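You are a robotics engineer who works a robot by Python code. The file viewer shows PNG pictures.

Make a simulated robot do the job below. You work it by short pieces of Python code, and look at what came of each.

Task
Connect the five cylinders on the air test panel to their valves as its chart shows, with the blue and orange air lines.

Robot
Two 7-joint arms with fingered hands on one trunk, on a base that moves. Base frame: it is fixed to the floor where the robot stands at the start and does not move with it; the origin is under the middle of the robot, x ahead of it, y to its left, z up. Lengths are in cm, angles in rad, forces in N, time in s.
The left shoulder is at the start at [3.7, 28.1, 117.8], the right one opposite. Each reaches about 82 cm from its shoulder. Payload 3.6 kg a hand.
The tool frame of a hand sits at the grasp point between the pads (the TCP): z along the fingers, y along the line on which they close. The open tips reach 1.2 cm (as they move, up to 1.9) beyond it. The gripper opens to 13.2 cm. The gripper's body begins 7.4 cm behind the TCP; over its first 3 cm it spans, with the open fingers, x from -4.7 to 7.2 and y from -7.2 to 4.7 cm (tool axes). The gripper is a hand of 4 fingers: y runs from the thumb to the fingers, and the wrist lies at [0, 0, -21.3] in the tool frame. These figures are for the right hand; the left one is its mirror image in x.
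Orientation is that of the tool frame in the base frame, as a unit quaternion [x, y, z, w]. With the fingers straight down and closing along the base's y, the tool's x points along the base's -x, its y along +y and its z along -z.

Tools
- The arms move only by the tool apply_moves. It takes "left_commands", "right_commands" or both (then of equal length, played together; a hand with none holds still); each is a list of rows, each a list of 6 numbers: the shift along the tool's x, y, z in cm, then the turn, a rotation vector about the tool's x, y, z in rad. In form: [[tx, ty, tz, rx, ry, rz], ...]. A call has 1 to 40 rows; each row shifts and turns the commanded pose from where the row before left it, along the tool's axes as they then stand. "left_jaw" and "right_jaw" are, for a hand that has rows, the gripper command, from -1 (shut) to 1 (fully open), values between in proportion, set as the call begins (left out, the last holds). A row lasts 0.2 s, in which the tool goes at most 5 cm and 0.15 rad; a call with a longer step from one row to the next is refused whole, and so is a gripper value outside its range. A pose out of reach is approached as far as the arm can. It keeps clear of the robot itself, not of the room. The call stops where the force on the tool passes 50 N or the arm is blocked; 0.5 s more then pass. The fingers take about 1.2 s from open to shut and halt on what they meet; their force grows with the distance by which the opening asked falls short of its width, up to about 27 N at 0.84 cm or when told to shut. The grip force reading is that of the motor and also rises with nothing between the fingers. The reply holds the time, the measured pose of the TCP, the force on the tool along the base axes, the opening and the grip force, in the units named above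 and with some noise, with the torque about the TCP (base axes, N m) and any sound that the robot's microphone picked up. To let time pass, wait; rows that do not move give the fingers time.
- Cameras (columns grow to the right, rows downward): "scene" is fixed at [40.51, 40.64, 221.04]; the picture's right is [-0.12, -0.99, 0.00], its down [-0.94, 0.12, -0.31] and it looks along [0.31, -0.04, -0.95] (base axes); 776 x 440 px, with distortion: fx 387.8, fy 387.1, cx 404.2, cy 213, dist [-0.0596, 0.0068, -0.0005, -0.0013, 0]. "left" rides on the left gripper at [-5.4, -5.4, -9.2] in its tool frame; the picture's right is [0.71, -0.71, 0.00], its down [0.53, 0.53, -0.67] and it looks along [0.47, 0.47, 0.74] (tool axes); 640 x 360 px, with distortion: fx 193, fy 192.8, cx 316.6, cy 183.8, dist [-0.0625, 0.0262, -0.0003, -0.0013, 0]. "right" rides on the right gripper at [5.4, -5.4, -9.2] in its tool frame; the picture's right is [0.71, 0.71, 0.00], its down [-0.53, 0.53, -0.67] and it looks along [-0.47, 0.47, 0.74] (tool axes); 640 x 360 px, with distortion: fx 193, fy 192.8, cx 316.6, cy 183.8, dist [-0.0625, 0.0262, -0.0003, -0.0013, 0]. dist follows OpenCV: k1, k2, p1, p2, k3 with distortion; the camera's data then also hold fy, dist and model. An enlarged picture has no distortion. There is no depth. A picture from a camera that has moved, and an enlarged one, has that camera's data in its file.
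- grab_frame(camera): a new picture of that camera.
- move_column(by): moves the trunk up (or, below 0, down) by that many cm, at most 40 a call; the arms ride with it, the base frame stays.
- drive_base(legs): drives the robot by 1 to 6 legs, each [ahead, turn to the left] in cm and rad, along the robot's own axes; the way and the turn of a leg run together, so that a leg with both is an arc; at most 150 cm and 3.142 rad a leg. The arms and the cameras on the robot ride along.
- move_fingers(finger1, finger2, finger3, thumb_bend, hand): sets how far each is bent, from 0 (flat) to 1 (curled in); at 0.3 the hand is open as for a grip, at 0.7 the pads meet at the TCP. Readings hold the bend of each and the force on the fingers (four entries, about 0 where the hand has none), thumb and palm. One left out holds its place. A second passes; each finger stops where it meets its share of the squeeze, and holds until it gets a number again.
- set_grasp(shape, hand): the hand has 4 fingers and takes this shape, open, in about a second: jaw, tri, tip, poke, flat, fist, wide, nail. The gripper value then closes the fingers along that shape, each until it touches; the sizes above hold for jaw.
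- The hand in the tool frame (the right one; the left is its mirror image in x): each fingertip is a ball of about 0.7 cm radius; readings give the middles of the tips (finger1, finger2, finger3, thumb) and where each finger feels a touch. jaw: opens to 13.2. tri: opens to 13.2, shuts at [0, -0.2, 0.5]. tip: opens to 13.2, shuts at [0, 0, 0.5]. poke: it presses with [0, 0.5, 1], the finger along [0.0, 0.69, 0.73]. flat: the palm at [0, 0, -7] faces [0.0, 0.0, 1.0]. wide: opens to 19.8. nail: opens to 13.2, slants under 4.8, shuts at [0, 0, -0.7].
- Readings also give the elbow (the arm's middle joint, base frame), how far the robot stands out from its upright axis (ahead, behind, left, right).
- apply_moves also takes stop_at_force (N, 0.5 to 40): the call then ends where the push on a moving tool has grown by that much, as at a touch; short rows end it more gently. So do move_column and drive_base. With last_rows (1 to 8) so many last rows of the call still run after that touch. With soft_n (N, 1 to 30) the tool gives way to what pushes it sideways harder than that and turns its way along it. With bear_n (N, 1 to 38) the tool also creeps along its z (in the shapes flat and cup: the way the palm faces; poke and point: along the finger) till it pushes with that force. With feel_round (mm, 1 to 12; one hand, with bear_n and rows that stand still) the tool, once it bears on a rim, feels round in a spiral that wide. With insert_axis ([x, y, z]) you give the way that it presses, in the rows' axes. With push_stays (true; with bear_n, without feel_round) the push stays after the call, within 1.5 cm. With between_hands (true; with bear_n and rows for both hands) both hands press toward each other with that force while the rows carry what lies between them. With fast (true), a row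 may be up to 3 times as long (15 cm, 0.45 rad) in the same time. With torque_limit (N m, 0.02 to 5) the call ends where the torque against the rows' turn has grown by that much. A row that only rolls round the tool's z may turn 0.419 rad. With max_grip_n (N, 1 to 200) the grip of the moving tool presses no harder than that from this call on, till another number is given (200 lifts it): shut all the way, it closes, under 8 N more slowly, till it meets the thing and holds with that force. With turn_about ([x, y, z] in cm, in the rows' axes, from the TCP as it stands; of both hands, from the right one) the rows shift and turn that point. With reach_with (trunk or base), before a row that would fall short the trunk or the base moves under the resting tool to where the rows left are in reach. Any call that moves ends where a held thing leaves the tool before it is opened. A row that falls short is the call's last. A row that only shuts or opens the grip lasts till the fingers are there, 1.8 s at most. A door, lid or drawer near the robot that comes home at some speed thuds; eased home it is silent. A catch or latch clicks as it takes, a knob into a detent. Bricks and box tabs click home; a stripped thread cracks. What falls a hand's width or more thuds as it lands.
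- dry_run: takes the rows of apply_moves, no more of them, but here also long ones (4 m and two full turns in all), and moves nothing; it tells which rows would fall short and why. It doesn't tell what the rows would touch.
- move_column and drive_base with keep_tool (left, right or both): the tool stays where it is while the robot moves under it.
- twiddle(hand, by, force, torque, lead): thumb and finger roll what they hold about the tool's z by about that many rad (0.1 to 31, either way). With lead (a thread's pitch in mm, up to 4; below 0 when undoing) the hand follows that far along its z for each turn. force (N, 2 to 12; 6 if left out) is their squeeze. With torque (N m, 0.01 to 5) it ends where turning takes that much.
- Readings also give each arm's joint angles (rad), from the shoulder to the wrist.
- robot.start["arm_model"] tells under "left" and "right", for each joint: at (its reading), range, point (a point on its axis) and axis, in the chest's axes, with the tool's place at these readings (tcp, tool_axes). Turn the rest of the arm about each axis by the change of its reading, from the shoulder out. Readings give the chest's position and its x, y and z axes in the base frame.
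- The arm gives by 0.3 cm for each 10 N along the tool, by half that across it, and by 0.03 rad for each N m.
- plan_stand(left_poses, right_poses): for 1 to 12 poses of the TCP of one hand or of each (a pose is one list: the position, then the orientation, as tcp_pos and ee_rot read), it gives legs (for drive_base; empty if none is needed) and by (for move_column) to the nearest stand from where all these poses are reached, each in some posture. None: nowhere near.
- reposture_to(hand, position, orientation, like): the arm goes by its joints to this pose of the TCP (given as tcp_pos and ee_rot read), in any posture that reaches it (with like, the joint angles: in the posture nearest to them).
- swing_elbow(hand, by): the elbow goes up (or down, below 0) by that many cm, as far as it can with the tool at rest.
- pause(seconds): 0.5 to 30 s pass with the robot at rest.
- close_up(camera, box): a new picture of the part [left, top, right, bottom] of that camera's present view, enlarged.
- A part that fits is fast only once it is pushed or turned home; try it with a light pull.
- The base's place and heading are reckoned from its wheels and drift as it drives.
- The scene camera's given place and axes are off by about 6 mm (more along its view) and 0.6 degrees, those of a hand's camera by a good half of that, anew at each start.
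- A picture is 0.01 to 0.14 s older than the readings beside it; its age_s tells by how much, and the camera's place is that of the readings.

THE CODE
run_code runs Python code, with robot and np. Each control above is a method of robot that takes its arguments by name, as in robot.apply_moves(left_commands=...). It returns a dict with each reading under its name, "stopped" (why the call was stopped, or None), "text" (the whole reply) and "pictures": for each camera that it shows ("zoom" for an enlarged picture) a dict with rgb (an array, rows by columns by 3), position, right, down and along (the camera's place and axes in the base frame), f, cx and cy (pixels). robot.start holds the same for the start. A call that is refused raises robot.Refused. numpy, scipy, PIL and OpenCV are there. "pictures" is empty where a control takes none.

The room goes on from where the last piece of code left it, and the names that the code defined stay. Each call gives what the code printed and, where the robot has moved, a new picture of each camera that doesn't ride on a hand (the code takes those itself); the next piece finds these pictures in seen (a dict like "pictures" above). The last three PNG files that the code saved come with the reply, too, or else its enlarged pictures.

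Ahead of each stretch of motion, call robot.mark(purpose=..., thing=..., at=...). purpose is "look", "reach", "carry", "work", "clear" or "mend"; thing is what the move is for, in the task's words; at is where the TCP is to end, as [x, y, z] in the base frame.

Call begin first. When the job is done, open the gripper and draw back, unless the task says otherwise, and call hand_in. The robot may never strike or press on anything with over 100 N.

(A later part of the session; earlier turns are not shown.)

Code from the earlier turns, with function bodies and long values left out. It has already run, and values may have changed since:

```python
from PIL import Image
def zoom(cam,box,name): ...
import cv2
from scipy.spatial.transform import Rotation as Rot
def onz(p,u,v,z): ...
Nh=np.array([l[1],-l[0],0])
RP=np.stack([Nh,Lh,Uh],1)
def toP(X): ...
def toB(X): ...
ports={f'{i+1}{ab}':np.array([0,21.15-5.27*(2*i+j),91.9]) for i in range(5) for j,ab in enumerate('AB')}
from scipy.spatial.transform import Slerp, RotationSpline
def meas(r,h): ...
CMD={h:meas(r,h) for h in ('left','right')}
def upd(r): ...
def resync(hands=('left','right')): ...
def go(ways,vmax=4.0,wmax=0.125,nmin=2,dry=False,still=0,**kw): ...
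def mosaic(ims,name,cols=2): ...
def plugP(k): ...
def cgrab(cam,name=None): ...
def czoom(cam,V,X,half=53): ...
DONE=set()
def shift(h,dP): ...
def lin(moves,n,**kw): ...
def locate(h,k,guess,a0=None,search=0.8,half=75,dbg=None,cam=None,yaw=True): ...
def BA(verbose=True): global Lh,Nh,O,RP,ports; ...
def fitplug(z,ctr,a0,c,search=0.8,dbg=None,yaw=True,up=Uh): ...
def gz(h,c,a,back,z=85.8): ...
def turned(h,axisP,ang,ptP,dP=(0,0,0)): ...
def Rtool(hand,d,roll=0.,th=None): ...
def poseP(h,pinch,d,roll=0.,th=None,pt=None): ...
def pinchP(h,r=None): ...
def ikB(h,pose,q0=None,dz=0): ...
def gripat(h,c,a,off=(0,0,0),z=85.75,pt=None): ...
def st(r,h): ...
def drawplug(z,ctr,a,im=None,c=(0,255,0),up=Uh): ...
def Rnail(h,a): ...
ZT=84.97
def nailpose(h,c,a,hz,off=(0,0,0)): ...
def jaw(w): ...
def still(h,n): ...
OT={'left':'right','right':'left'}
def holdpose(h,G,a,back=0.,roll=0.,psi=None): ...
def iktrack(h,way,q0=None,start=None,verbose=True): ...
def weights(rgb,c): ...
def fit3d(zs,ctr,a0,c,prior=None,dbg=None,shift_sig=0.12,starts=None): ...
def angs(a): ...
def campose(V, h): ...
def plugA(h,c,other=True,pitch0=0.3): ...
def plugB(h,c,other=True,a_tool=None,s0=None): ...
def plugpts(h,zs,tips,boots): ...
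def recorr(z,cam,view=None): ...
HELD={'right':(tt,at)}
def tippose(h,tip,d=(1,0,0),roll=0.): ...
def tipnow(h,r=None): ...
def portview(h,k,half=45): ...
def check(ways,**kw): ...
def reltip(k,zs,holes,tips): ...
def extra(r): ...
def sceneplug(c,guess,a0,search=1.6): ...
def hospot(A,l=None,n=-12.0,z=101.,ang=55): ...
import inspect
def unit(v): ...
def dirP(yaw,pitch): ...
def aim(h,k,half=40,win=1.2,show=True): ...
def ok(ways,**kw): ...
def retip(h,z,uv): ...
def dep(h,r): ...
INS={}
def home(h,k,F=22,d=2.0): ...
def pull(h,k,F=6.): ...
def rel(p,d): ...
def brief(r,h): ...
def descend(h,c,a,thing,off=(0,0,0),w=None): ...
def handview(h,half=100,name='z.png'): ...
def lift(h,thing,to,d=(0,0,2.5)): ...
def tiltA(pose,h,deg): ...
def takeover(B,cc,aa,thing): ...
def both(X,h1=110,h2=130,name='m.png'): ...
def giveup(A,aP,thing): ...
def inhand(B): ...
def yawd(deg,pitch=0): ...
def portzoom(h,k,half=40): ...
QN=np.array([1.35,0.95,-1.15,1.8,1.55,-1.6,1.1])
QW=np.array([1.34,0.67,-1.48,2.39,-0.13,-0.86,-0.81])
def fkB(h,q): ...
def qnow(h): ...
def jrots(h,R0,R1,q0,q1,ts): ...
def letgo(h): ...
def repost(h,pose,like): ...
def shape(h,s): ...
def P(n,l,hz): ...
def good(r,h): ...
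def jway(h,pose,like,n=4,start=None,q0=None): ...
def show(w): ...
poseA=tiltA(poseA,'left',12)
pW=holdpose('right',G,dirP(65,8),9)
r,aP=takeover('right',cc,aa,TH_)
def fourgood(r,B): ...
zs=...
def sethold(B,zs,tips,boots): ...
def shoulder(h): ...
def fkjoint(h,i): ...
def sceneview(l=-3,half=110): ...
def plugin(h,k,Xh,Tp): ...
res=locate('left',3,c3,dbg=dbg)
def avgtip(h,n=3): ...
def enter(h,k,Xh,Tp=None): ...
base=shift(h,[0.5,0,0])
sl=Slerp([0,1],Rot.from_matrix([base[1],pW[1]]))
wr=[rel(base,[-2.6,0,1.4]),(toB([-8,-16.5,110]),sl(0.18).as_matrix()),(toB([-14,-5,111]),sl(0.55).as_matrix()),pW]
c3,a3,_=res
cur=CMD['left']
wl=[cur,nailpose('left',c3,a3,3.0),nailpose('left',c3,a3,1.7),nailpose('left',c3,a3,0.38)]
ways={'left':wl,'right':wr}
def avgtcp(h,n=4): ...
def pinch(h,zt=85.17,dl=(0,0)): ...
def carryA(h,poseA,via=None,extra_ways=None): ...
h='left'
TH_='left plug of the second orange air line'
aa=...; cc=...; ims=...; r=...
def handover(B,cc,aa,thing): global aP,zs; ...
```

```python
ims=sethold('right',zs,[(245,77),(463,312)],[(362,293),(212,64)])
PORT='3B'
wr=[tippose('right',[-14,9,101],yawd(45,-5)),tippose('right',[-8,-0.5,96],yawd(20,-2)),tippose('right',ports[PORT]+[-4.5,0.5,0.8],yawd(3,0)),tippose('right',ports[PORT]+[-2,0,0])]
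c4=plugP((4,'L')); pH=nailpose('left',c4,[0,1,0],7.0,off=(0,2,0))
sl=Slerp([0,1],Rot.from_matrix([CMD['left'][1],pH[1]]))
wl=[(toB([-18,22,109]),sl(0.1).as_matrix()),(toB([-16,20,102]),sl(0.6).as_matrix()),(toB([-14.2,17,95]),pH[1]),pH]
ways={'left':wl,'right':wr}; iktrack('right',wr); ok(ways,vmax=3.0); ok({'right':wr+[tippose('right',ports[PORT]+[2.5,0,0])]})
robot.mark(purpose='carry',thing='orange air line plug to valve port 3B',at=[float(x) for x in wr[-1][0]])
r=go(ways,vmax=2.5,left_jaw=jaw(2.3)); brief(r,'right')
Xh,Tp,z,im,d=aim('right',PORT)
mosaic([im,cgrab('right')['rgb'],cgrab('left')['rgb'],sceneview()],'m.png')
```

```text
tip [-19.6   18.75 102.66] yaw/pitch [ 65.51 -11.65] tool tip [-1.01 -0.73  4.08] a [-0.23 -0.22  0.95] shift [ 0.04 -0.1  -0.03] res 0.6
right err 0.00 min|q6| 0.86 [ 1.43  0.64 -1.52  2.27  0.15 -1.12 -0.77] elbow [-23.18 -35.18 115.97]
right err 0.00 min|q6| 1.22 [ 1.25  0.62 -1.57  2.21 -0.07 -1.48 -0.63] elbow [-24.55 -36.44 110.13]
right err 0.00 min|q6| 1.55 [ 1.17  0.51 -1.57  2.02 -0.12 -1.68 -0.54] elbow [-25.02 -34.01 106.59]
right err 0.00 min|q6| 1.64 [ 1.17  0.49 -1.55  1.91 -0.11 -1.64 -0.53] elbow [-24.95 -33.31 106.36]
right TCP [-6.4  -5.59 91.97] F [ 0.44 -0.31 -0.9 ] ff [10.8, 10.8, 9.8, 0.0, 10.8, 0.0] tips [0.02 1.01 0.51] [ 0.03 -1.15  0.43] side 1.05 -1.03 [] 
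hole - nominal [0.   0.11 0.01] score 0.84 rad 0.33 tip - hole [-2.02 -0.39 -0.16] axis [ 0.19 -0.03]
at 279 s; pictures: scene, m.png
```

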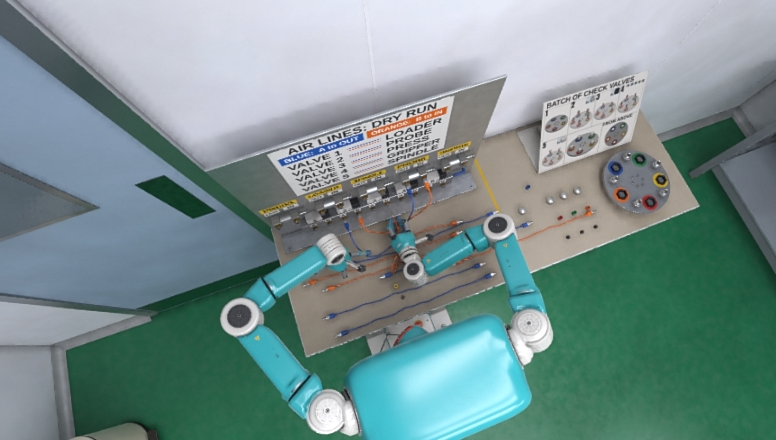

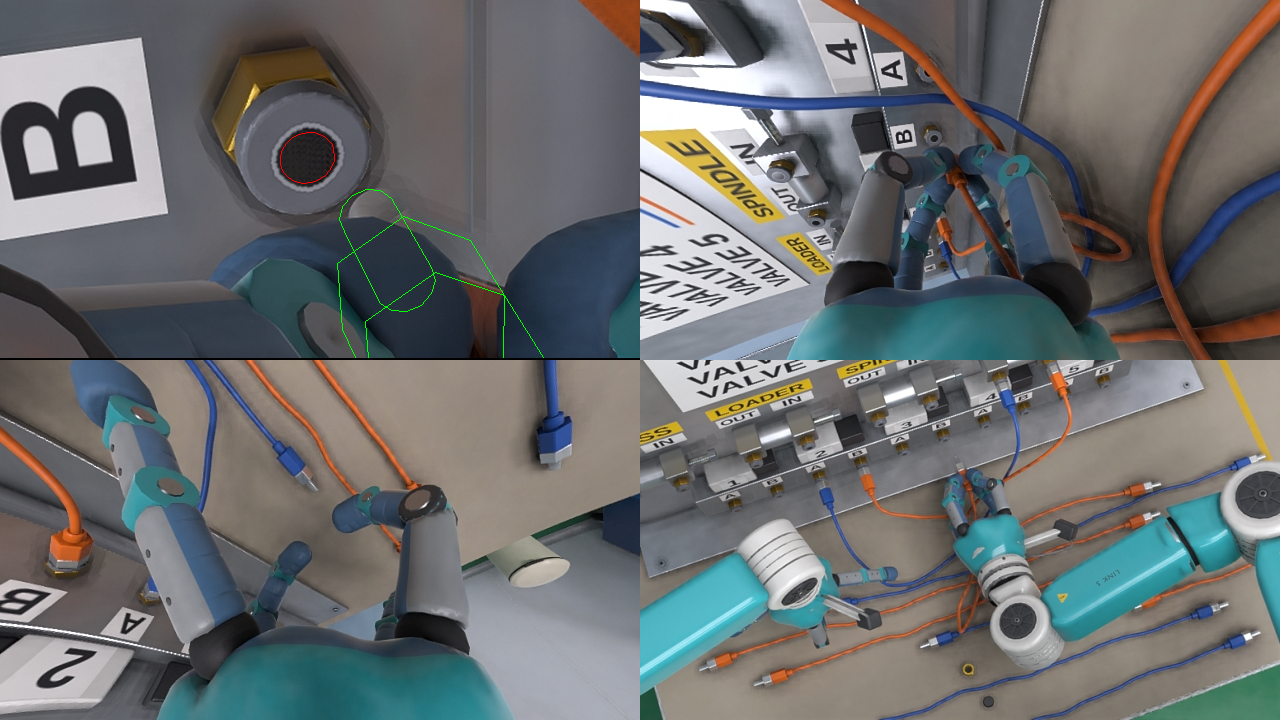

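```python
Tp=retip('right',z,(377,215))
done,ims=plugin('right',PORT,Xh,Tp)
dbg=[]; res=locate('left',4,c4,dbg=dbg); print(res)
V=cgrab('left'); z4=czoom('left',V,toB(c4+[0,-3,0]),110)
mosaic(ims+[z4['rgb'],cgrab('right')['rgb']],'m.png')
```

```text
tip moved by [-0.03  0.01 -0.09]
tip-mouth [-0.65  0.08 -0.02] F [-0.05  0.22  0.4 ] stop None []
err [-0.6  -0.01 -0.12]
tip-mouth [ 0.06 -0.1   0.14] F [-6.11 -0.23  1.  ] stop None []
NOT DONE ['2A', '2B', 'PROBE_IN', 'PROBE_OUT']
(array([-13.77,  13.12,  85.64]), array([0.1 , 0.99, 0.  ]), 0.91)
at 282 s; pictures: scene, m.png
```

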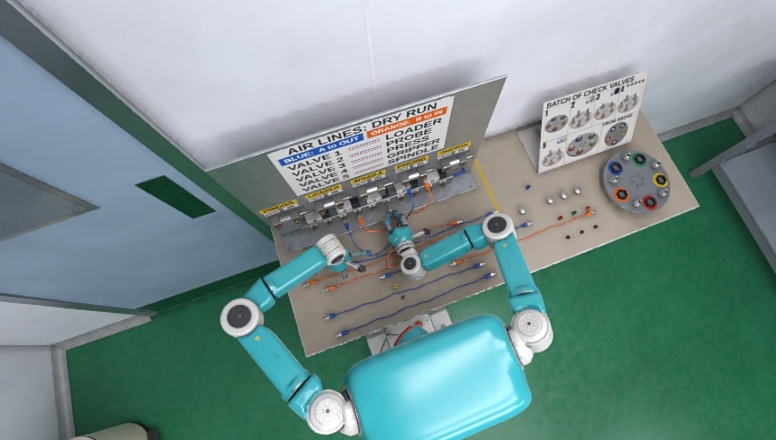

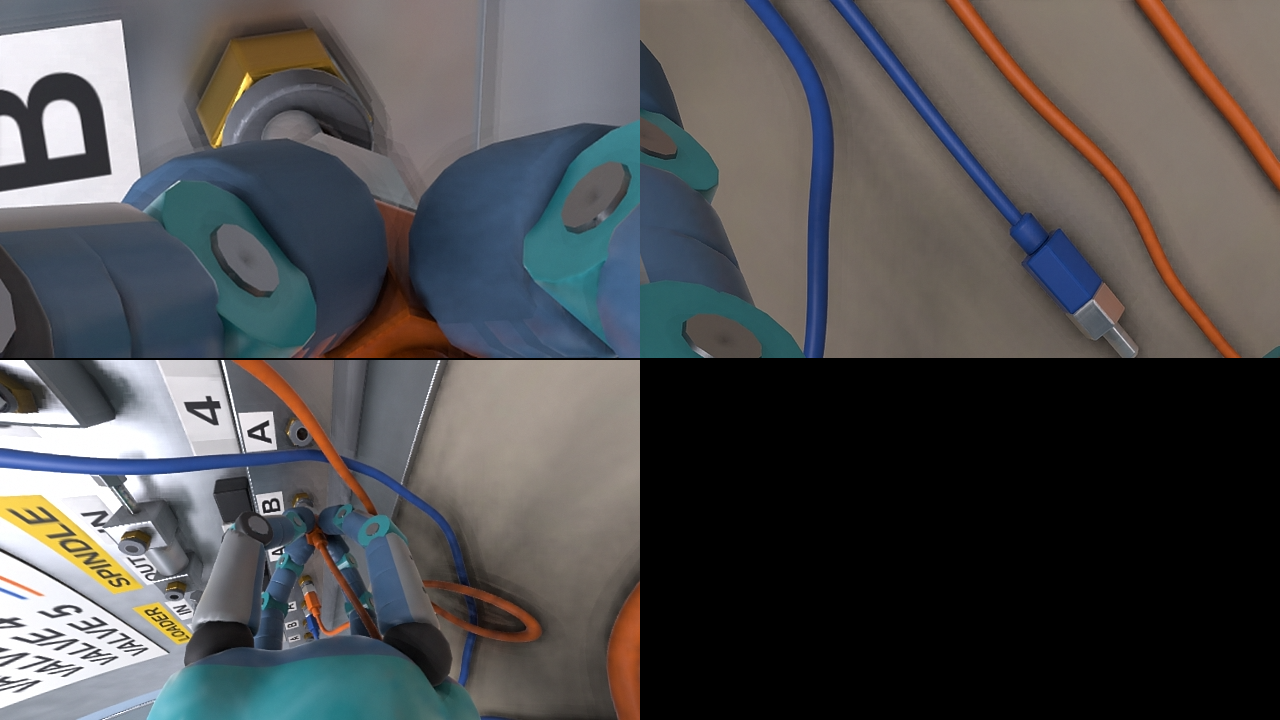

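```python
def feel(h,d=(0,0,0),F=21,w=3):
    ax=CMD[h][1].T@Nh
    if np.linalg.norm(d)>0: r=lin({h:list(d)},1); dep(h,r)
    r=upd(robot.apply_moves(**still(h,2),bear_n=F,feel_round=w,insert_axis=[float(x) for x in ax])); T=dep(h,r); print(extra(r)); resync([h])
    return any('snap' in l for l in extra(r)),T,r
snap,T,r=feel('right',(-0.2,0.08,-0.14)); brief(r,'right')
mosaic([portzoom('right',PORT)['rgb']],'m.png',cols=1)
```

```text
tip-mouth [ 0.35 -0.   -0.05] F [-1.37  0.73  0.6 ] stop None []
tip-mouth [ 1.5   0.27 -0.13] F [-4.53  0.84  1.8 ] stop stopped in row 2 (right hand): it sank and bears again, or is held from two sides; the commanded pose is now the measured one ['heard: snap']
['the right tool went since the first touch: [0.85, 0.41, -0.04]', 'heard: snap', 'stopped in row 2 (right hand): it sank and bears again, or is held from two sides; the commanded pose is now the measured one']
right TCP [-2.74 -5.02 92.08] F [-4.53  0.84  1.8 ] ff [15.5, 16.5, 16.6, 0.0, 18.2, 0.0] tips [-0.08  1.02  0.38] [-0.03 -1.07  0.56] side 1.05 -1.14 ['heard: snap'] stopped in row 2 (right hand): it sank and bears again, or is held from two sides; the commanded pose is now the measured one
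at 288 s; pictures: scene, m.png
```

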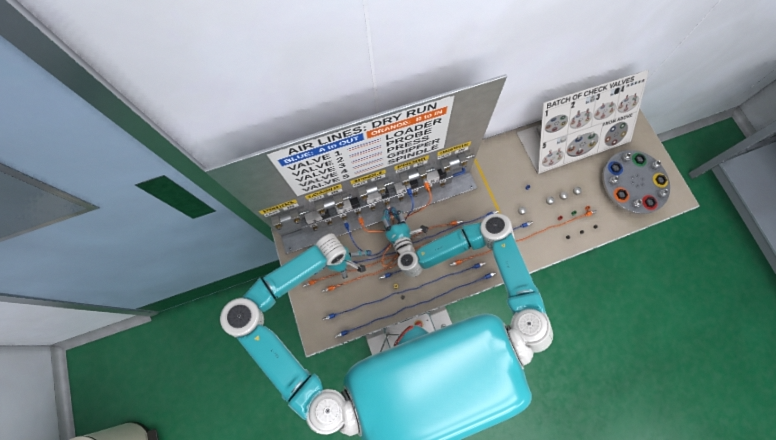

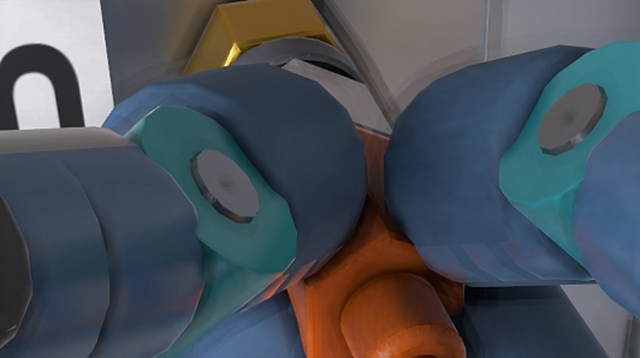

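```python
src=inspect.getsource(enter).replace("toB(Xh+[dn,0,0.13])","toB(Xh+BIAS[h]+[dn,0,0.1])").replace("/4-Xh;","/4-Xh-BIAS[h];"); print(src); exec(src)
BIAS={'left':np.array([0,-0.03,-0.08]),'right':np.array([0,0.15,-0.08])}
T,F=pull('right',PORT,F=4.)
if F>3.5 and T[0]>0.9: DONE.add(PORT)
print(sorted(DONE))
```

```text
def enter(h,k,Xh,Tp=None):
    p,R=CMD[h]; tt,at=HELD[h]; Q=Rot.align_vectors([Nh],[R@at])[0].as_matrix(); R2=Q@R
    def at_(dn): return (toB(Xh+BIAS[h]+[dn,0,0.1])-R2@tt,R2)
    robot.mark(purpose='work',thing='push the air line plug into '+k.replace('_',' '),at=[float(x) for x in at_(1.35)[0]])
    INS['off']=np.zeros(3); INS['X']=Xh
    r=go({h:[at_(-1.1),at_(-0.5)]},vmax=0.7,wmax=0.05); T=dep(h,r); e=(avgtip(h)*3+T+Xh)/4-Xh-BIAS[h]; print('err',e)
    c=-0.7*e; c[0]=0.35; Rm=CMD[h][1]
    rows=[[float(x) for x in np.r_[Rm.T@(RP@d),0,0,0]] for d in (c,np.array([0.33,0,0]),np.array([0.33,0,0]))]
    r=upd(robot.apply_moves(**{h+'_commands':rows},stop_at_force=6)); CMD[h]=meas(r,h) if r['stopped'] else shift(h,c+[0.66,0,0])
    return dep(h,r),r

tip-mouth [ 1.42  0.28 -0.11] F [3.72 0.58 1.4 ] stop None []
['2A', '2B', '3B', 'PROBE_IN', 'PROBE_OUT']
at 289 s; pictures: scene
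```

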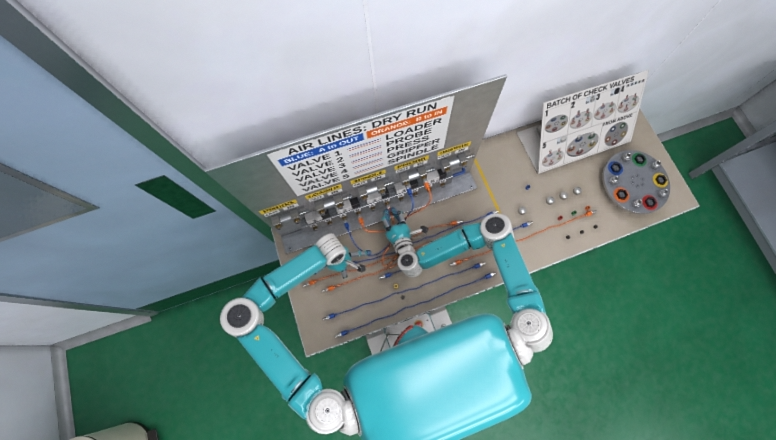

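```python
for (n,l,z_,ang) in [(-18,8,98,60),(-18,8,98,70),(-19,6,98,70),(-19,4,98,75),(-18,4,97,70),(-17,6,97,60)]:
    pA,G_,a_=hospot('left',l,n,z_,ang); a_=dirP(ang,0)
    qa,ea,ma,ja=ikB('left',tiltA(pA,'left',5),q0=QN); out=[]
    for back in (0,7):
        qb,eb,mb,jb=ikB('right',holdpose('right',G_,a_,back),q0=QW); out.append((round(eb,2),round(mb,2),np.round(qb,2),np.round(jb[3])))
    print((n,l,z_,ang),'A',round(ea,2),round(ma,2),np.round(qa,2)); print('   B',*out[0]); print('   Bw',*out[1])
for uv in [(1078-640,130),(1120-640,185),(1150-640,250),(1185-640,305),(820-640,100),(800-640,50),(765-640,10),(860-640,30)]:
    print(uv,toP(onz(z4,*uv,ZT+0.22)))
S=cgrab('scene'); zz=czoom('scene',S,toB([-14,-25,86]),64); Image.fromarray(zz['rgb']).save('z.png')
```

```text
(-18, 8, 98, 60) A 0.0 0.67 [ 1.72  0.73 -1.5   1.84  1.81 -1.29  0.89]
   B 0.0 0.26 [ 1.09  0.69 -1.29  2.25  0.22 -0.8  -1.26] [-27. -40. 106.]
   Bw 0.0 0.03 [ 1.01  0.88 -1.19  2.48  0.29 -0.84 -1.31] [-30. -45. 107.]
(-18, 8, 98, 70) A 0.0 0.66 [ 1.72  0.73 -1.5   1.86  1.8  -1.28  1.07]
   B 0.0 0.34 [ 1.21  0.78 -1.39  2.18  0.32 -0.49 -1.3 ] [-26. -41. 111.]
   Bw 0.0 0.15 [ 1.15  1.01 -1.31  2.37  0.45 -0.46 -1.41] [-30. -47. 113.]
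(-19, 6, 98, 70) A 0.0 0.66 [ 1.74  0.68 -1.5   1.85  1.79 -1.27  1.13]
   B 0.0 0.27 [ 1.18  0.85 -1.38  2.24  0.31 -0.49 -1.32] [-27. -43. 111.]
   Bw 0.0 0.09 [ 1.05  1.08 -1.22  2.42  0.54 -0.46 -1.54] [-32. -49. 112.]
(-19, 4, 98, 75) A 0.0 0.7 [ 1.73  0.62 -1.47  1.81  1.78 -1.29  1.24]
   B 0.0 0.3 [ 1.23  0.94 -1.44  2.22  0.41 -0.29 -1.41] [-28. -45. 113.]
   Bw 0.0 0.15 [ 1.24  1.2  -1.44  2.36  0.59 -0.19 -1.55] [-33. -50. 117.]
(-18, 4, 97, 70) A 0.0 0.73 [ 1.72  0.6  -1.5   1.77  1.78 -1.28  1.11]
   B 0.0 0.29 [ 1.1   0.9  -1.33  2.22  0.41 -0.43 -1.46] [-29. -45. 109.]
   Bw 0.0 0.12 [ 1.12  1.16 -1.35  2.39  0.43 -0.33 -1.43] [-33. -50. 114.]
(-17, 6, 97, 60) A 0.0 0.71 [ 1.7   0.65 -1.5   1.76  1.79 -1.3   0.88]
   B 0.0 0.27 [ 1.04  0.75 -1.27  2.25  0.23 -0.73 -1.31] [-28. -42. 106.]
   Bw 0.0 0.05 [ 0.98  0.97 -1.2   2.47  0.29 -0.73 -1.33] [-31. -47. 108.]
(438, 130) [-16.51  11.3   85.19]
(480, 185) [-16.39  12.85  85.19]
(510, 250) [-15.82  14.57  85.19]
(545, 305) [-15.48  16.45  85.19]
(180, 100) [-12.62   6.54  85.19]
(160, 50) [-13.2    5.83  85.19]
(125, 10) [-13.33   5.02  85.19]
(220, 30) [-14.48   6.64  85.19]
at 289 s; pictures: z.png
```

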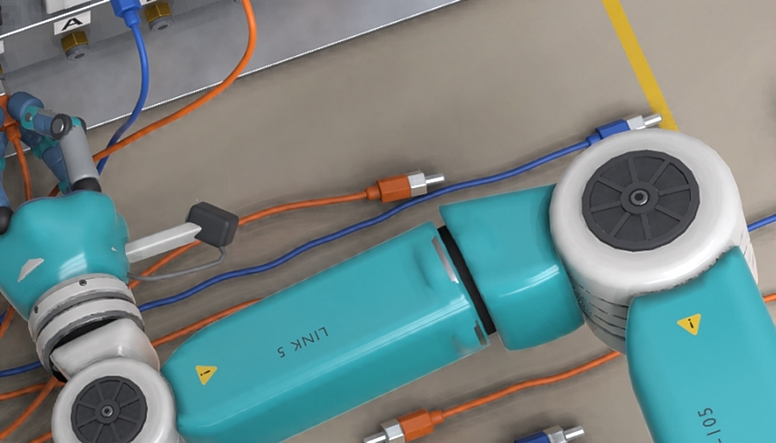

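```python
h='right'
r=lin({h:[-0.25,0,0]},2); dep(h,r)
HO4=dict(l=6,n=-19,z=98,ang=74)
poseA,G,aP=hospot('left',**HO4); poseA=tiltA(poseA,'left',8); pW=holdpose('right',G,dirP(74,2),9.5); print(toP(pW[0]))
base=shift(h,[0.5,0,0]); sl=Slerp([0,1],Rot.from_matrix([base[1],pW[1]]))
wr=[rel(base,[-2.6,0,1.0]),(toB([-10,-4,96.5]),sl(0.15).as_matrix()),(toB([-17,-3,101]),sl(0.55).as_matrix()),pW]
iktrack(h,wr)
c4,a4,_=res; cur=CMD['left']
wl=[cur,nailpose('left',c4,a4,5.5,off=(0.1,1,0)),nailpose('left',c4,a4,3.0,off=(0.1,0,0)),nailpose('left',c4,a4,1.7,off=(0.1,0,0))]
ways={'left':wl,'right':wr}; ok(ways,vmax=3.0)
robot.mark(purpose='clear',thing='orange air line plug in 3B',at=[float(x) for x in pW[0]])
r=letgo(h); brief(r,h)
r=go(ways,vmax=2.5); brief(r,'right'); brief(r,'left')
dbg=[]; res=locate('left',4,c4,a0=a4,search=0.4,dbg=dbg); print(res)
mosaic([handview('left',100,None)['rgb'],sceneview()],'m.png')
```

```text
tip-mouth [ 1.24  0.16 -0.13] F [8.72 1.79 0.8 ] stop None []
[-22.02  -4.54 101.84]
right err 0.00 min|q6| 1.66 [ 1.19  0.48 -1.52  1.91 -0.11 -1.66 -0.55] elbow [-24.52 -32.89 106.06]
right err 0.00 min|q6| 1.63 [ 1.23  0.59 -1.53  2.16 -0.1  -1.63 -0.61] elbow [-24.37 -35.53 108.43]
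right err 0.00 min|q6| 1.13 [ 1.33  0.91 -1.58  2.47 -0.09 -1.13 -0.7 ] elbow [-26.68 -43.48 114.99]
right err 0.01 min|q6| 0.19 [ 1.36  1.23 -1.61  2.41 -0.19 -0.19 -0.76] elbow [-32.48 -50.33 119.55]
right TCP [-2.76 -5.07 92.05] F [-0.5 -0.4  0.6] ff [0.0, 0.0, 0.1, 0.0, 0.0, 0.0] tips [-0.01  2.59  0.46] [ 0.02 -2.62  0.45] side 3.13 -2.55 [] 
right TCP [-21.9   -4.37 101.79] F [-1.15 -0.56 -0.5 ] ff [0.0, 0.0, 0.1, 0.1, 0.0, 0.0] tips [-0.01  2.59  0.46] [ 0.02 -2.62  0.45] side 2.62 -2.54 [] 
left TCP [-13.55  14.42  86.44] F [-0.08 -0.8   0.8 ] ff [0.0, 0.0, 0.1, 0.1, 0.1, 0.0] tips [ 0.    1.8  -0.65] [ 0.02 -1.85 -0.75] side -9.54 9.35 [] 
(array([-13.52,  13.2 ,  85.64]), array([0.12, 0.99, 0.  ]), 0.96)
at 295 s; pictures: scene, m.png
```

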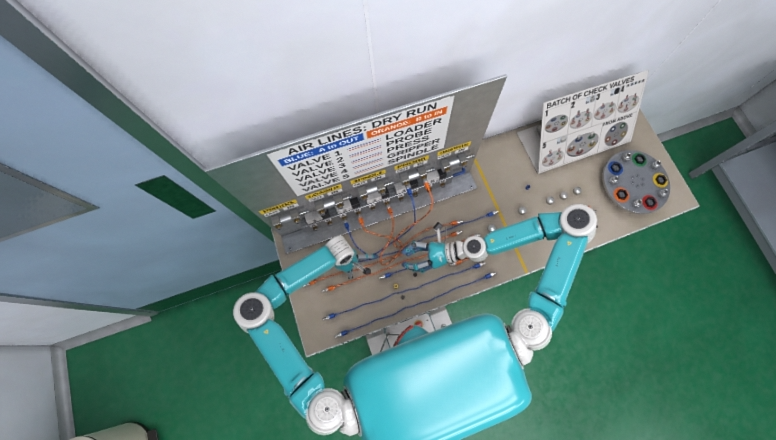

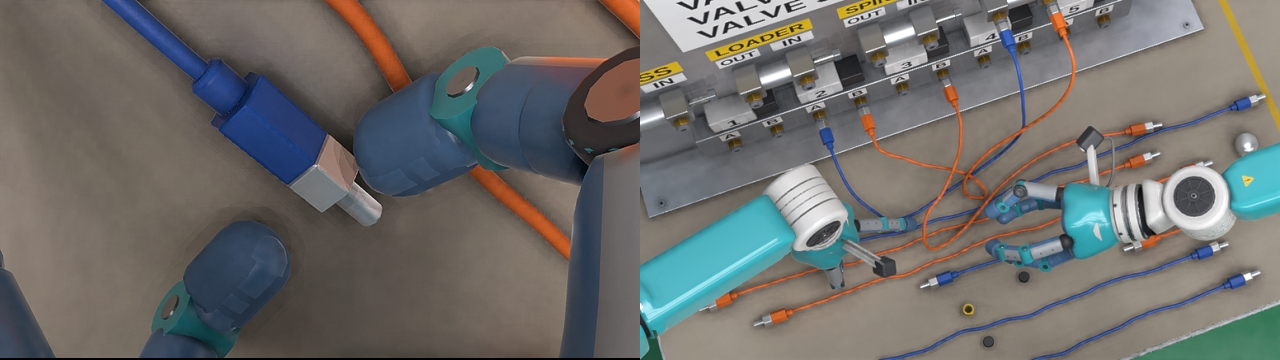

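```python
h='left'; TH_='left plug of the second blue air line'
def down(h,c,a,thing,off=(0,0,0)):
    tgt=nailpose(h,c,a,0.38,off); robot.mark(purpose='reach',thing=thing,at=[float(x) for x in tgt[0]])
    w=[tgt] if toP(CMD[h][0])[2]<ZT+2 else [nailpose(h,c,a,1.7,off),tgt]
    r=go({h:w},vmax=0.8 if len(w)==1 else 1.1); brief(r,h); return r
r=down(h,res[0],res[1],TH_,off=(0.1,0,0)); ims=[handview(h,name=None)['rgb']]
if max(r[h+'_finger forces'])<1.5:
    r=pinch(h); ims.append(handview(h,name=None)['rgb'])
    if good(r,h):
        r=lift(h,TH_,poseA); ims.append(handview(h,name=None)['rgb'])
mosaic(ims+[cgrab(h)['rgb']],'m.png')
```

```text
left TCP [-13.24  14.44  85.09] F [-0.91 -0.41  1.5 ] ff [0.1, 0.0, 0.0, 0.0, 0.0, 0.0] tips [ 0.    1.8  -0.65] [ 0.02 -1.85 -0.75] side -9.54 9.35 [] 
tcp [-13.17  14.48  85.15] move [0.   0.   0.02]
left TCP [-13.2   14.46  85.25] F [ 0.22 -0.36  2.8 ] ff [0.0, 5.1, 1.8, 0.0, 5.0, 0.0] tips [ 0.    1.26 -0.66] [-0.02 -1.21 -0.68] side -9.34 8.95 [] 
[None, [0.06, 0.73, -0.49], [8.92, -0.03, 0.26], [0.03, -0.76, -0.5]]
left TCP [-13.27  14.45  87.59] F [ 0.21 -0.87  0.1 ] ff [0.0, 5.0, 0.0, 0.0, 4.8, 0.0] tips [ 0.    1.26 -0.66] [-0.02 -1.21 -0.68] side -8.34 8.4 [] 
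[None, [-0.08, 0.67, -0.58], None, [-0.03, -0.83, -0.51]]
at 299 s; pictures: scene, m.png
```

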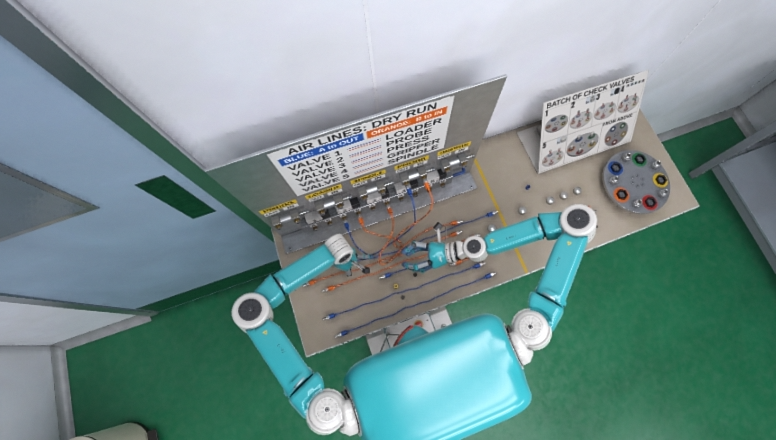

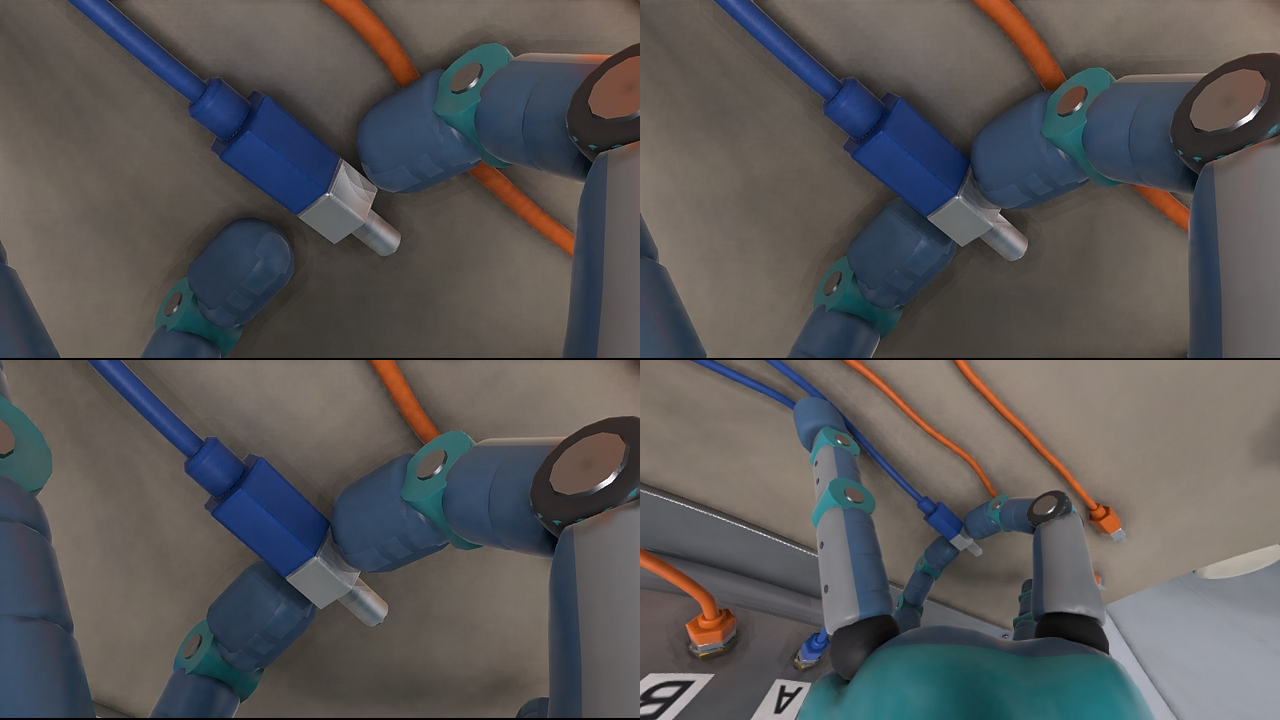

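```python
r=carryA(h,poseA,via=[[-14.5,14,92.5],[-18,10,97]]); cc,aa,dbg=plugA(h,'b',pitch0=0.2); ims=dbg+[cgrab('right')['rgb'],sceneview()]
mosaic(ims,'m.png')
```

```text
left TCP [-18.95   5.91  97.65] F [-0.25  0.26 -0.8 ] ff [0.0, 4.9, 0.1, 0.1, 4.9, 0.0] tips [ 0.    1.26 -0.66] [-0.02 -1.21 -0.68] side -8.16 8.21 [] 
A-held: centre [-19.58   4.51  98.37] yaw/pitch [73.1  -1.34] q 5.04 shift [-0.02  0.06] pinch at s=1.75
at 301 s; pictures: scene, m.png
```

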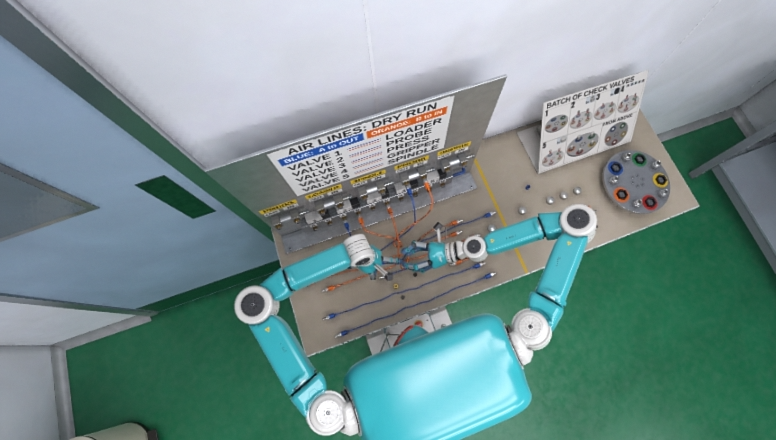

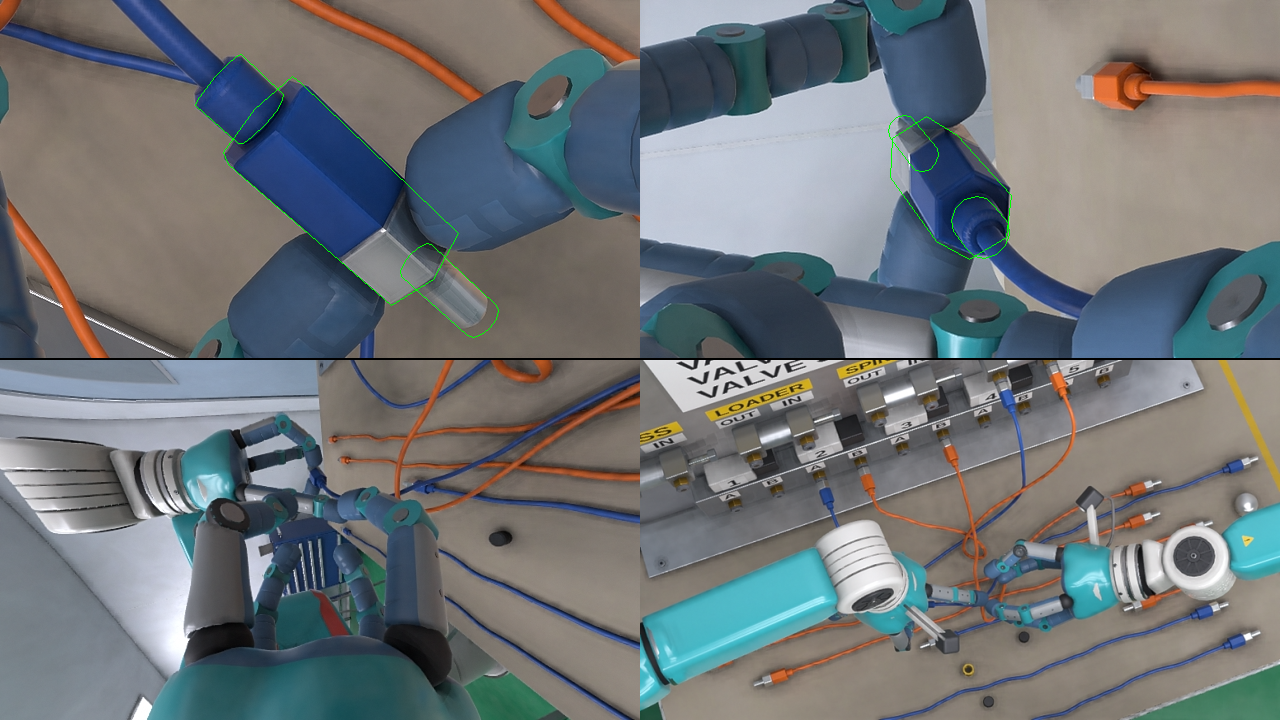

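```python
Vl=cgrab('left','l.png'); Vr=cgrab('right')
z=zoom('right',[260,60,500,195],'z.png')
S=cgrab('scene'); zz=czoom('scene',S,toB([-19,-3,93]),64); Image.fromarray(zz['rgb']).save('s.png')
```

```text
at 301 s; pictures: l.png, z.png, s.png
```

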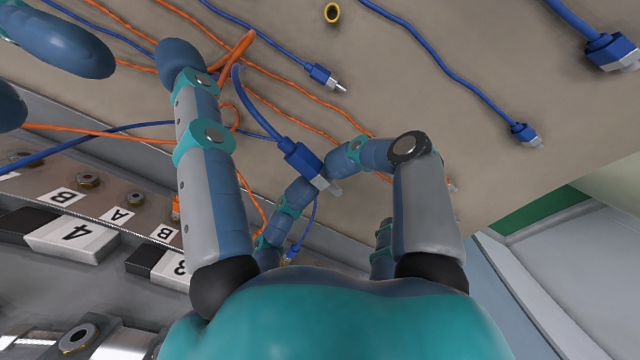

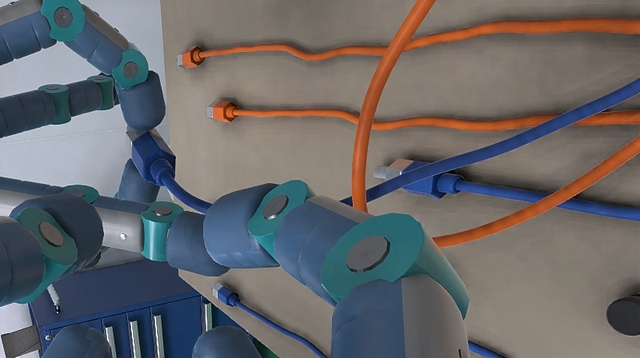

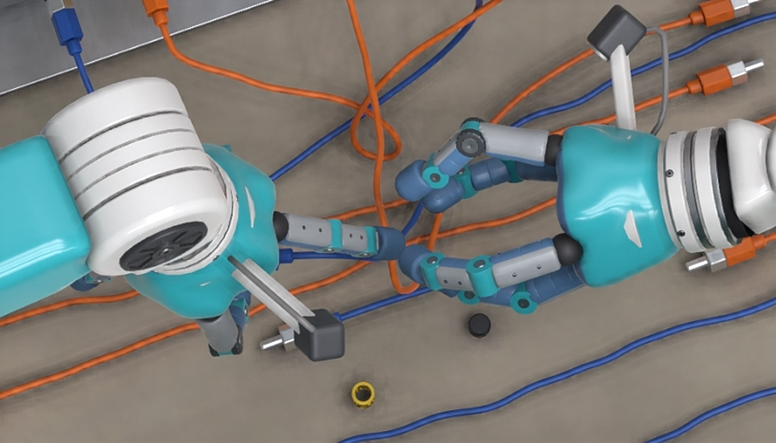

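```python
handover('right',cc,aa,TH_); print(qnow('right'))
```

```text
right TCP [-20.28   1.88  99.28] F [0.23 0.56 1.8 ] ff [0.0, 0.0, 0.0, 0.1, 0.1, 0.0] tips [0.01 3.03 0.52] [ 0.02 -3.04  0.57] side 3.11 -3.02 [] 
left TCP [-19.01   5.96  97.69] F [0.11 0.49 0.1 ] ff [0.1, 4.9, 0.1, 0.1, 4.9, 0.0] tips [ 0.    1.26 -0.66] [-0.02 -1.21 -0.68] side -8.16 8.21 [] 
right TCP [-19.61   3.73  98.47] F [-0.16  0.65  0.4 ] ff [0.0, 0.0, 0.0, 0.0, 0.0, 0.0] tips [-0.04  2.37  0.46] [ 0.   -2.37  0.42] side 2.44 -2.35 [] 
left TCP [-19.02   5.96  97.69] F [0.66 1.08 0.2 ] ff [0.0, 5.0, 0.1, 0.1, 5.0, 0.1] tips [ 0.    1.26 -0.66] [-0.02 -1.21 -0.68] side -8.16 8.19 [] 
right TCP [-19.61   3.72  98.45] F [0.33 0.54 0.2 ] ff [9.8, 11.6, 10.7, 0.0, 11.6, 0.1] tips [0.05 1.04 0.52] [ 0.01 -1.07  0.45] side 1.15 -1.06 [] 
left TCP [-19.     5.95  97.72] F [-0.01 -0.51 -0.6 ] ff [0.1, 4.3, 0.0, 0.0, 4.1, 0.1] tips [ 0.03  1.13 -0.72] [-0.06 -1.1  -0.66] side -8.31 8.26 [] 
[[1.15, 0.06, 0.49], [0.05, 1.04, 0.52], [-1.06, 0.02, 0.5], [0.01, -1.07, 0.45]] [[0.66, 0.13, 0.42], [0.15, 0.71, 0.48], [-0.78, -0.13, 0.62], [-0.03, -0.68, 0.56]]
right TCP [-19.57   3.74  98.44] F [-0.52  0.43  0.2 ] ff [11.9, 13.9, 13.2, 0.0, 14.9, 0.0] tips [0.05 1.04 0.52] [-0.02 -0.98  0.5 ] side 1.15 -1.06 [] 
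left TCP [-17.86   9.81 104.61] F [-0.61  0.45  0.2 ] ff [0.0, 0.0, 0.1, 0.0, 0.1, 0.0] tips [ 0.    2.03 -0.75] [-0.01 -2.03 -0.66] side -9.55 9.38 [] 
[ 1.46  0.88 -1.67  2.21 -0.05 -0.35 -0.81]
at 307 s; pictures: scene, m.png
```

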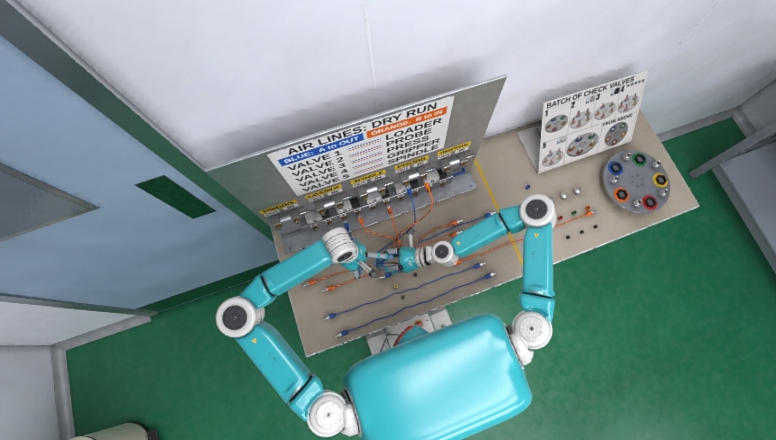

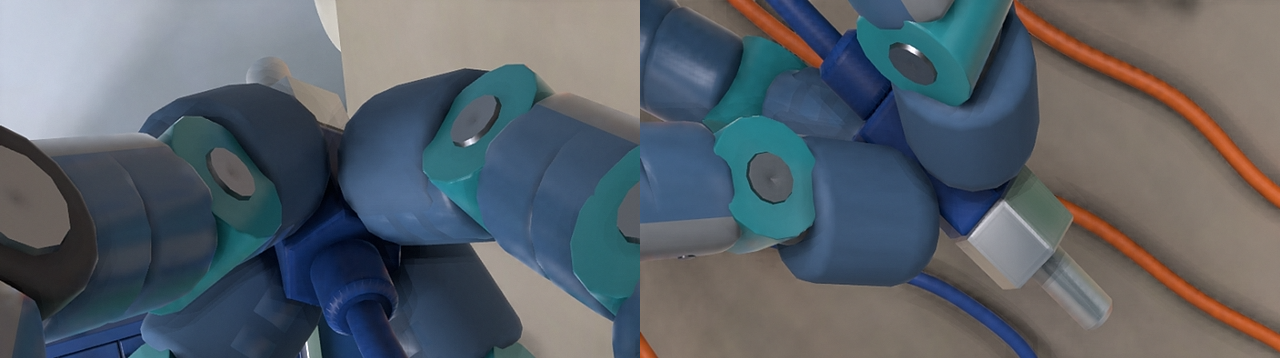

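```python
ims=sethold('right',zs,[(269,77),(456,315)],[(361,304),(197,49)])
PORT='3A'
wr=[tippose('right',[-13.5,5,98],yawd(50,-6)),tippose('right',[-8,2,95.5],yawd(20,-3)),tippose('right',ports[PORT]+[-4.5,0.3,0.8],yawd(3,0)),tippose('right',ports[PORT]+[-2,0,0])]
wl=[shift('left',[0.5,3,2]),shift('left',[1,6,3.5]),shift('left',[1,7,4]),shift('left',[1,7,4])]
ways={'left':wl,'right':wr}; iktrack('right',wr); ok(ways,vmax=2.5); ok({'right':wr+[tippose('right',ports[PORT]+[2.5,0,0])]})
robot.mark(purpose='carry',thing='blue air line plug to valve port 3A',at=[float(x) for x in wr[-1][0]])
r=go(ways,vmax=2.5); brief(r,'right')
Xh,Tp,z,im,d=aim('right',PORT)
mosaic([im,cgrab('right')['rgb'],ims[1],sceneview()],'m.png')
```

```text
tip [-18.53   7.48  97.64] yaw/pitch [72.82 -9.08] tool tip [-0.72 -0.55  3.98] a [-0.17 -0.18  0.97] shift [ 0.09 -0.06  0.08] res 1.0
right err 0.00 min|q6| 0.48 [ 1.34  0.83 -1.6   2.28 -0.09 -0.85 -0.73] elbow [-25.72 -41.16 114.42]
right err 0.00 min|q6| 0.99 [ 1.21  0.55 -1.55  2.14 -0.15 -1.48 -0.65] elbow [-24.61 -34.43 107.69]
right err 0.00 min|q6| 1.56 [ 1.15  0.36 -1.54  1.89 -0.21 -1.7  -0.59] elbow [-25.15 -29.44 104.08]
right err 0.00 min|q6| 1.66 [ 1.15  0.33 -1.52  1.77 -0.2  -1.66 -0.57] elbow [-25.17 -28.56 103.9 ]
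right TCP [-5.76 -0.23 92.02] F [-0.37 -0.73 -0.1 ] ff [12.6, 14.7, 13.2, 0.0, 15.1, 0.0] tips [-0.03  1.07  0.57] [-0.02 -0.98  0.5 ] side 0.95 -1.06 [] 
hole - nominal [ 0.   -0.07  0.07] score 0.88 rad 0.33 tip - hole [-1.56 -0.18 -0.07] axis [ 0.28 -0.17]
at 310 s; pictures: scene, m.png
```

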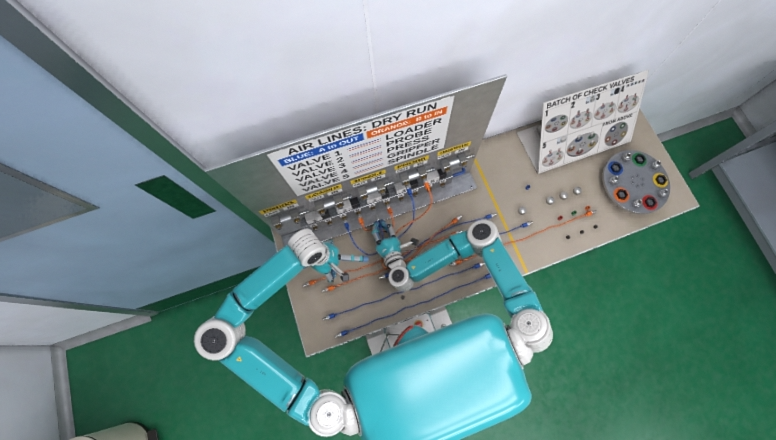

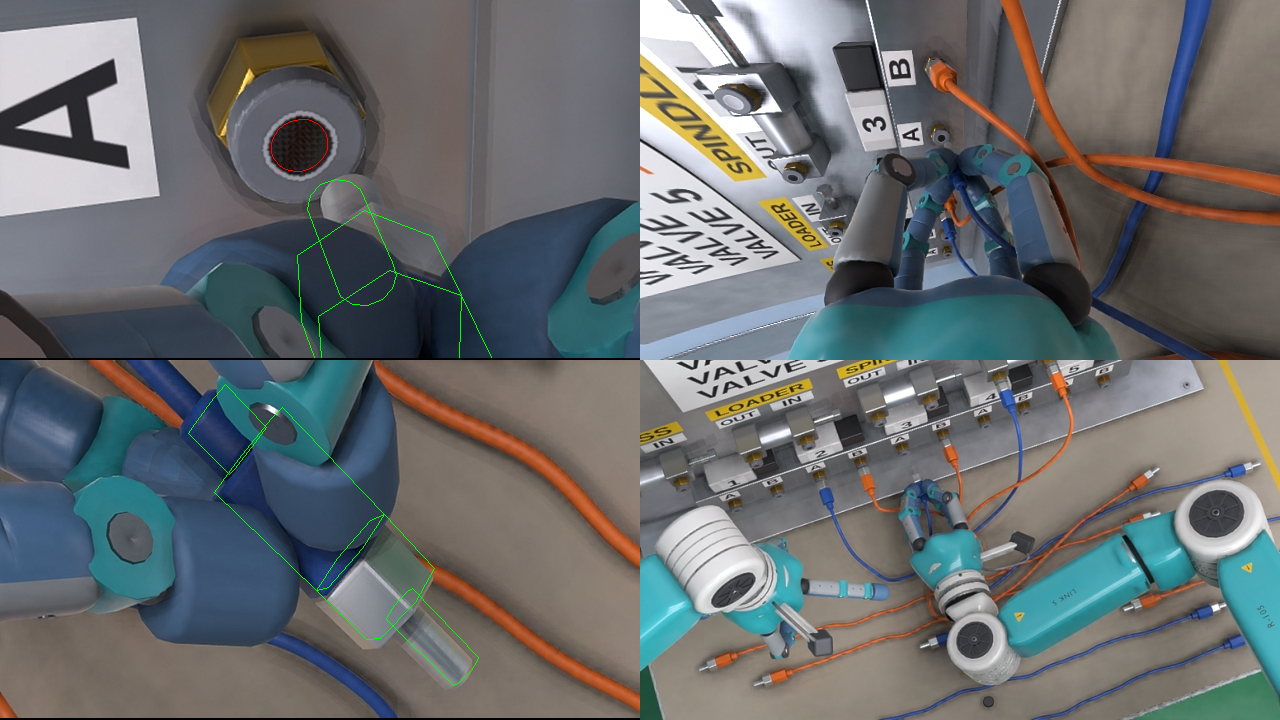

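```python
Tp=retip('right',z,(349,202))
done,ims=plugin('right',PORT,Xh,Tp)
mosaic(ims,'m.png')
```

```text
tip moved by [-0.01 -0.02 -0.13]
tip-mouth [-0.13  0.17 -0.09] F [-1.12  0.05 -0.2 ] stop None []
err [-0.17 -0.14 -0.05]
tip-mouth [ 0.37  0.32 -0.05] F [-4.79  0.59  0.6 ] stop None []
NOT DONE ['2A', '2B', '3B', 'PROBE_IN', 'PROBE_OUT']
at 313 s; pictures: scene, m.png
```

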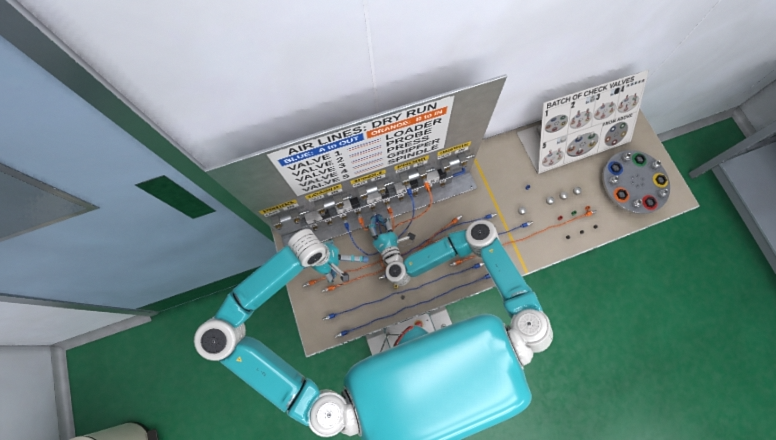

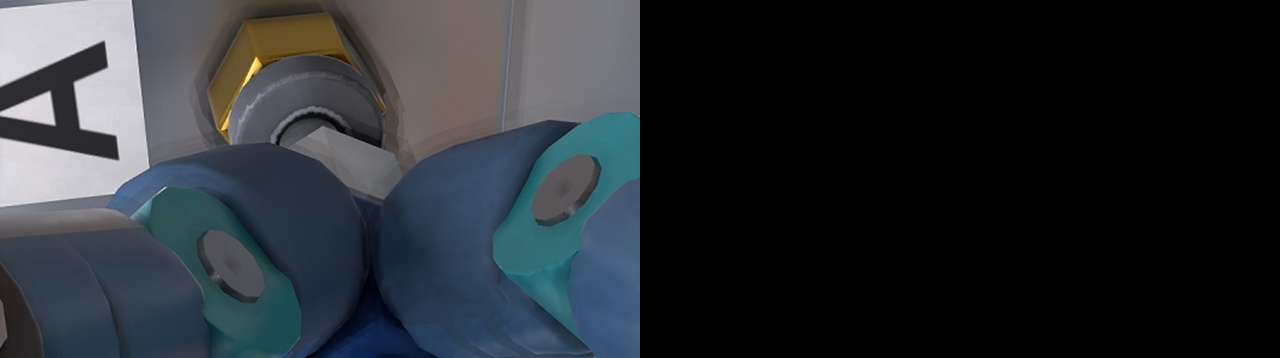

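```python
def finish(h,k):
    done=False; snap,T=home(h,k,d=1.9)
    if snap: T,F=pull(h,k); done=F>3.5 and T[0]>0.9
    if done: DONE.add(k)
    print('DONE' if done else 'NOT DONE',sorted(DONE)); return done
def plugin(h,k,Xh,Tp=None):
    T,r=enter(h,k,Xh); ims=[portzoom(h,k)['rgb']]; done=False
    if T[0]>0.27:
        done=finish(h,k); ims.append(portzoom(h,k)['rgb'])
    return done,ims
done=finish('right',PORT)
S=cgrab('scene'); zz=czoom('scene',S,toB([-15,-25,86]),64)
mosaic([portzoom('right',PORT)['rgb'],cv2.resize(zz['rgb'],(640,360))],'m.png')
```

```text
tip-mouth [ 1.43  0.49 -0.05] F [-22.26  -3.08  -0.3 ] stop None ['heard: snap']
tip-mouth [ 1.23  0.33 -0.02] F [ 6.24  2.57 -0.3 ] stop None []
DONE ['2A', '2B', '3A', '3B', 'PROBE_IN', 'PROBE_OUT']
at 316 s; pictures: scene, m.png
```

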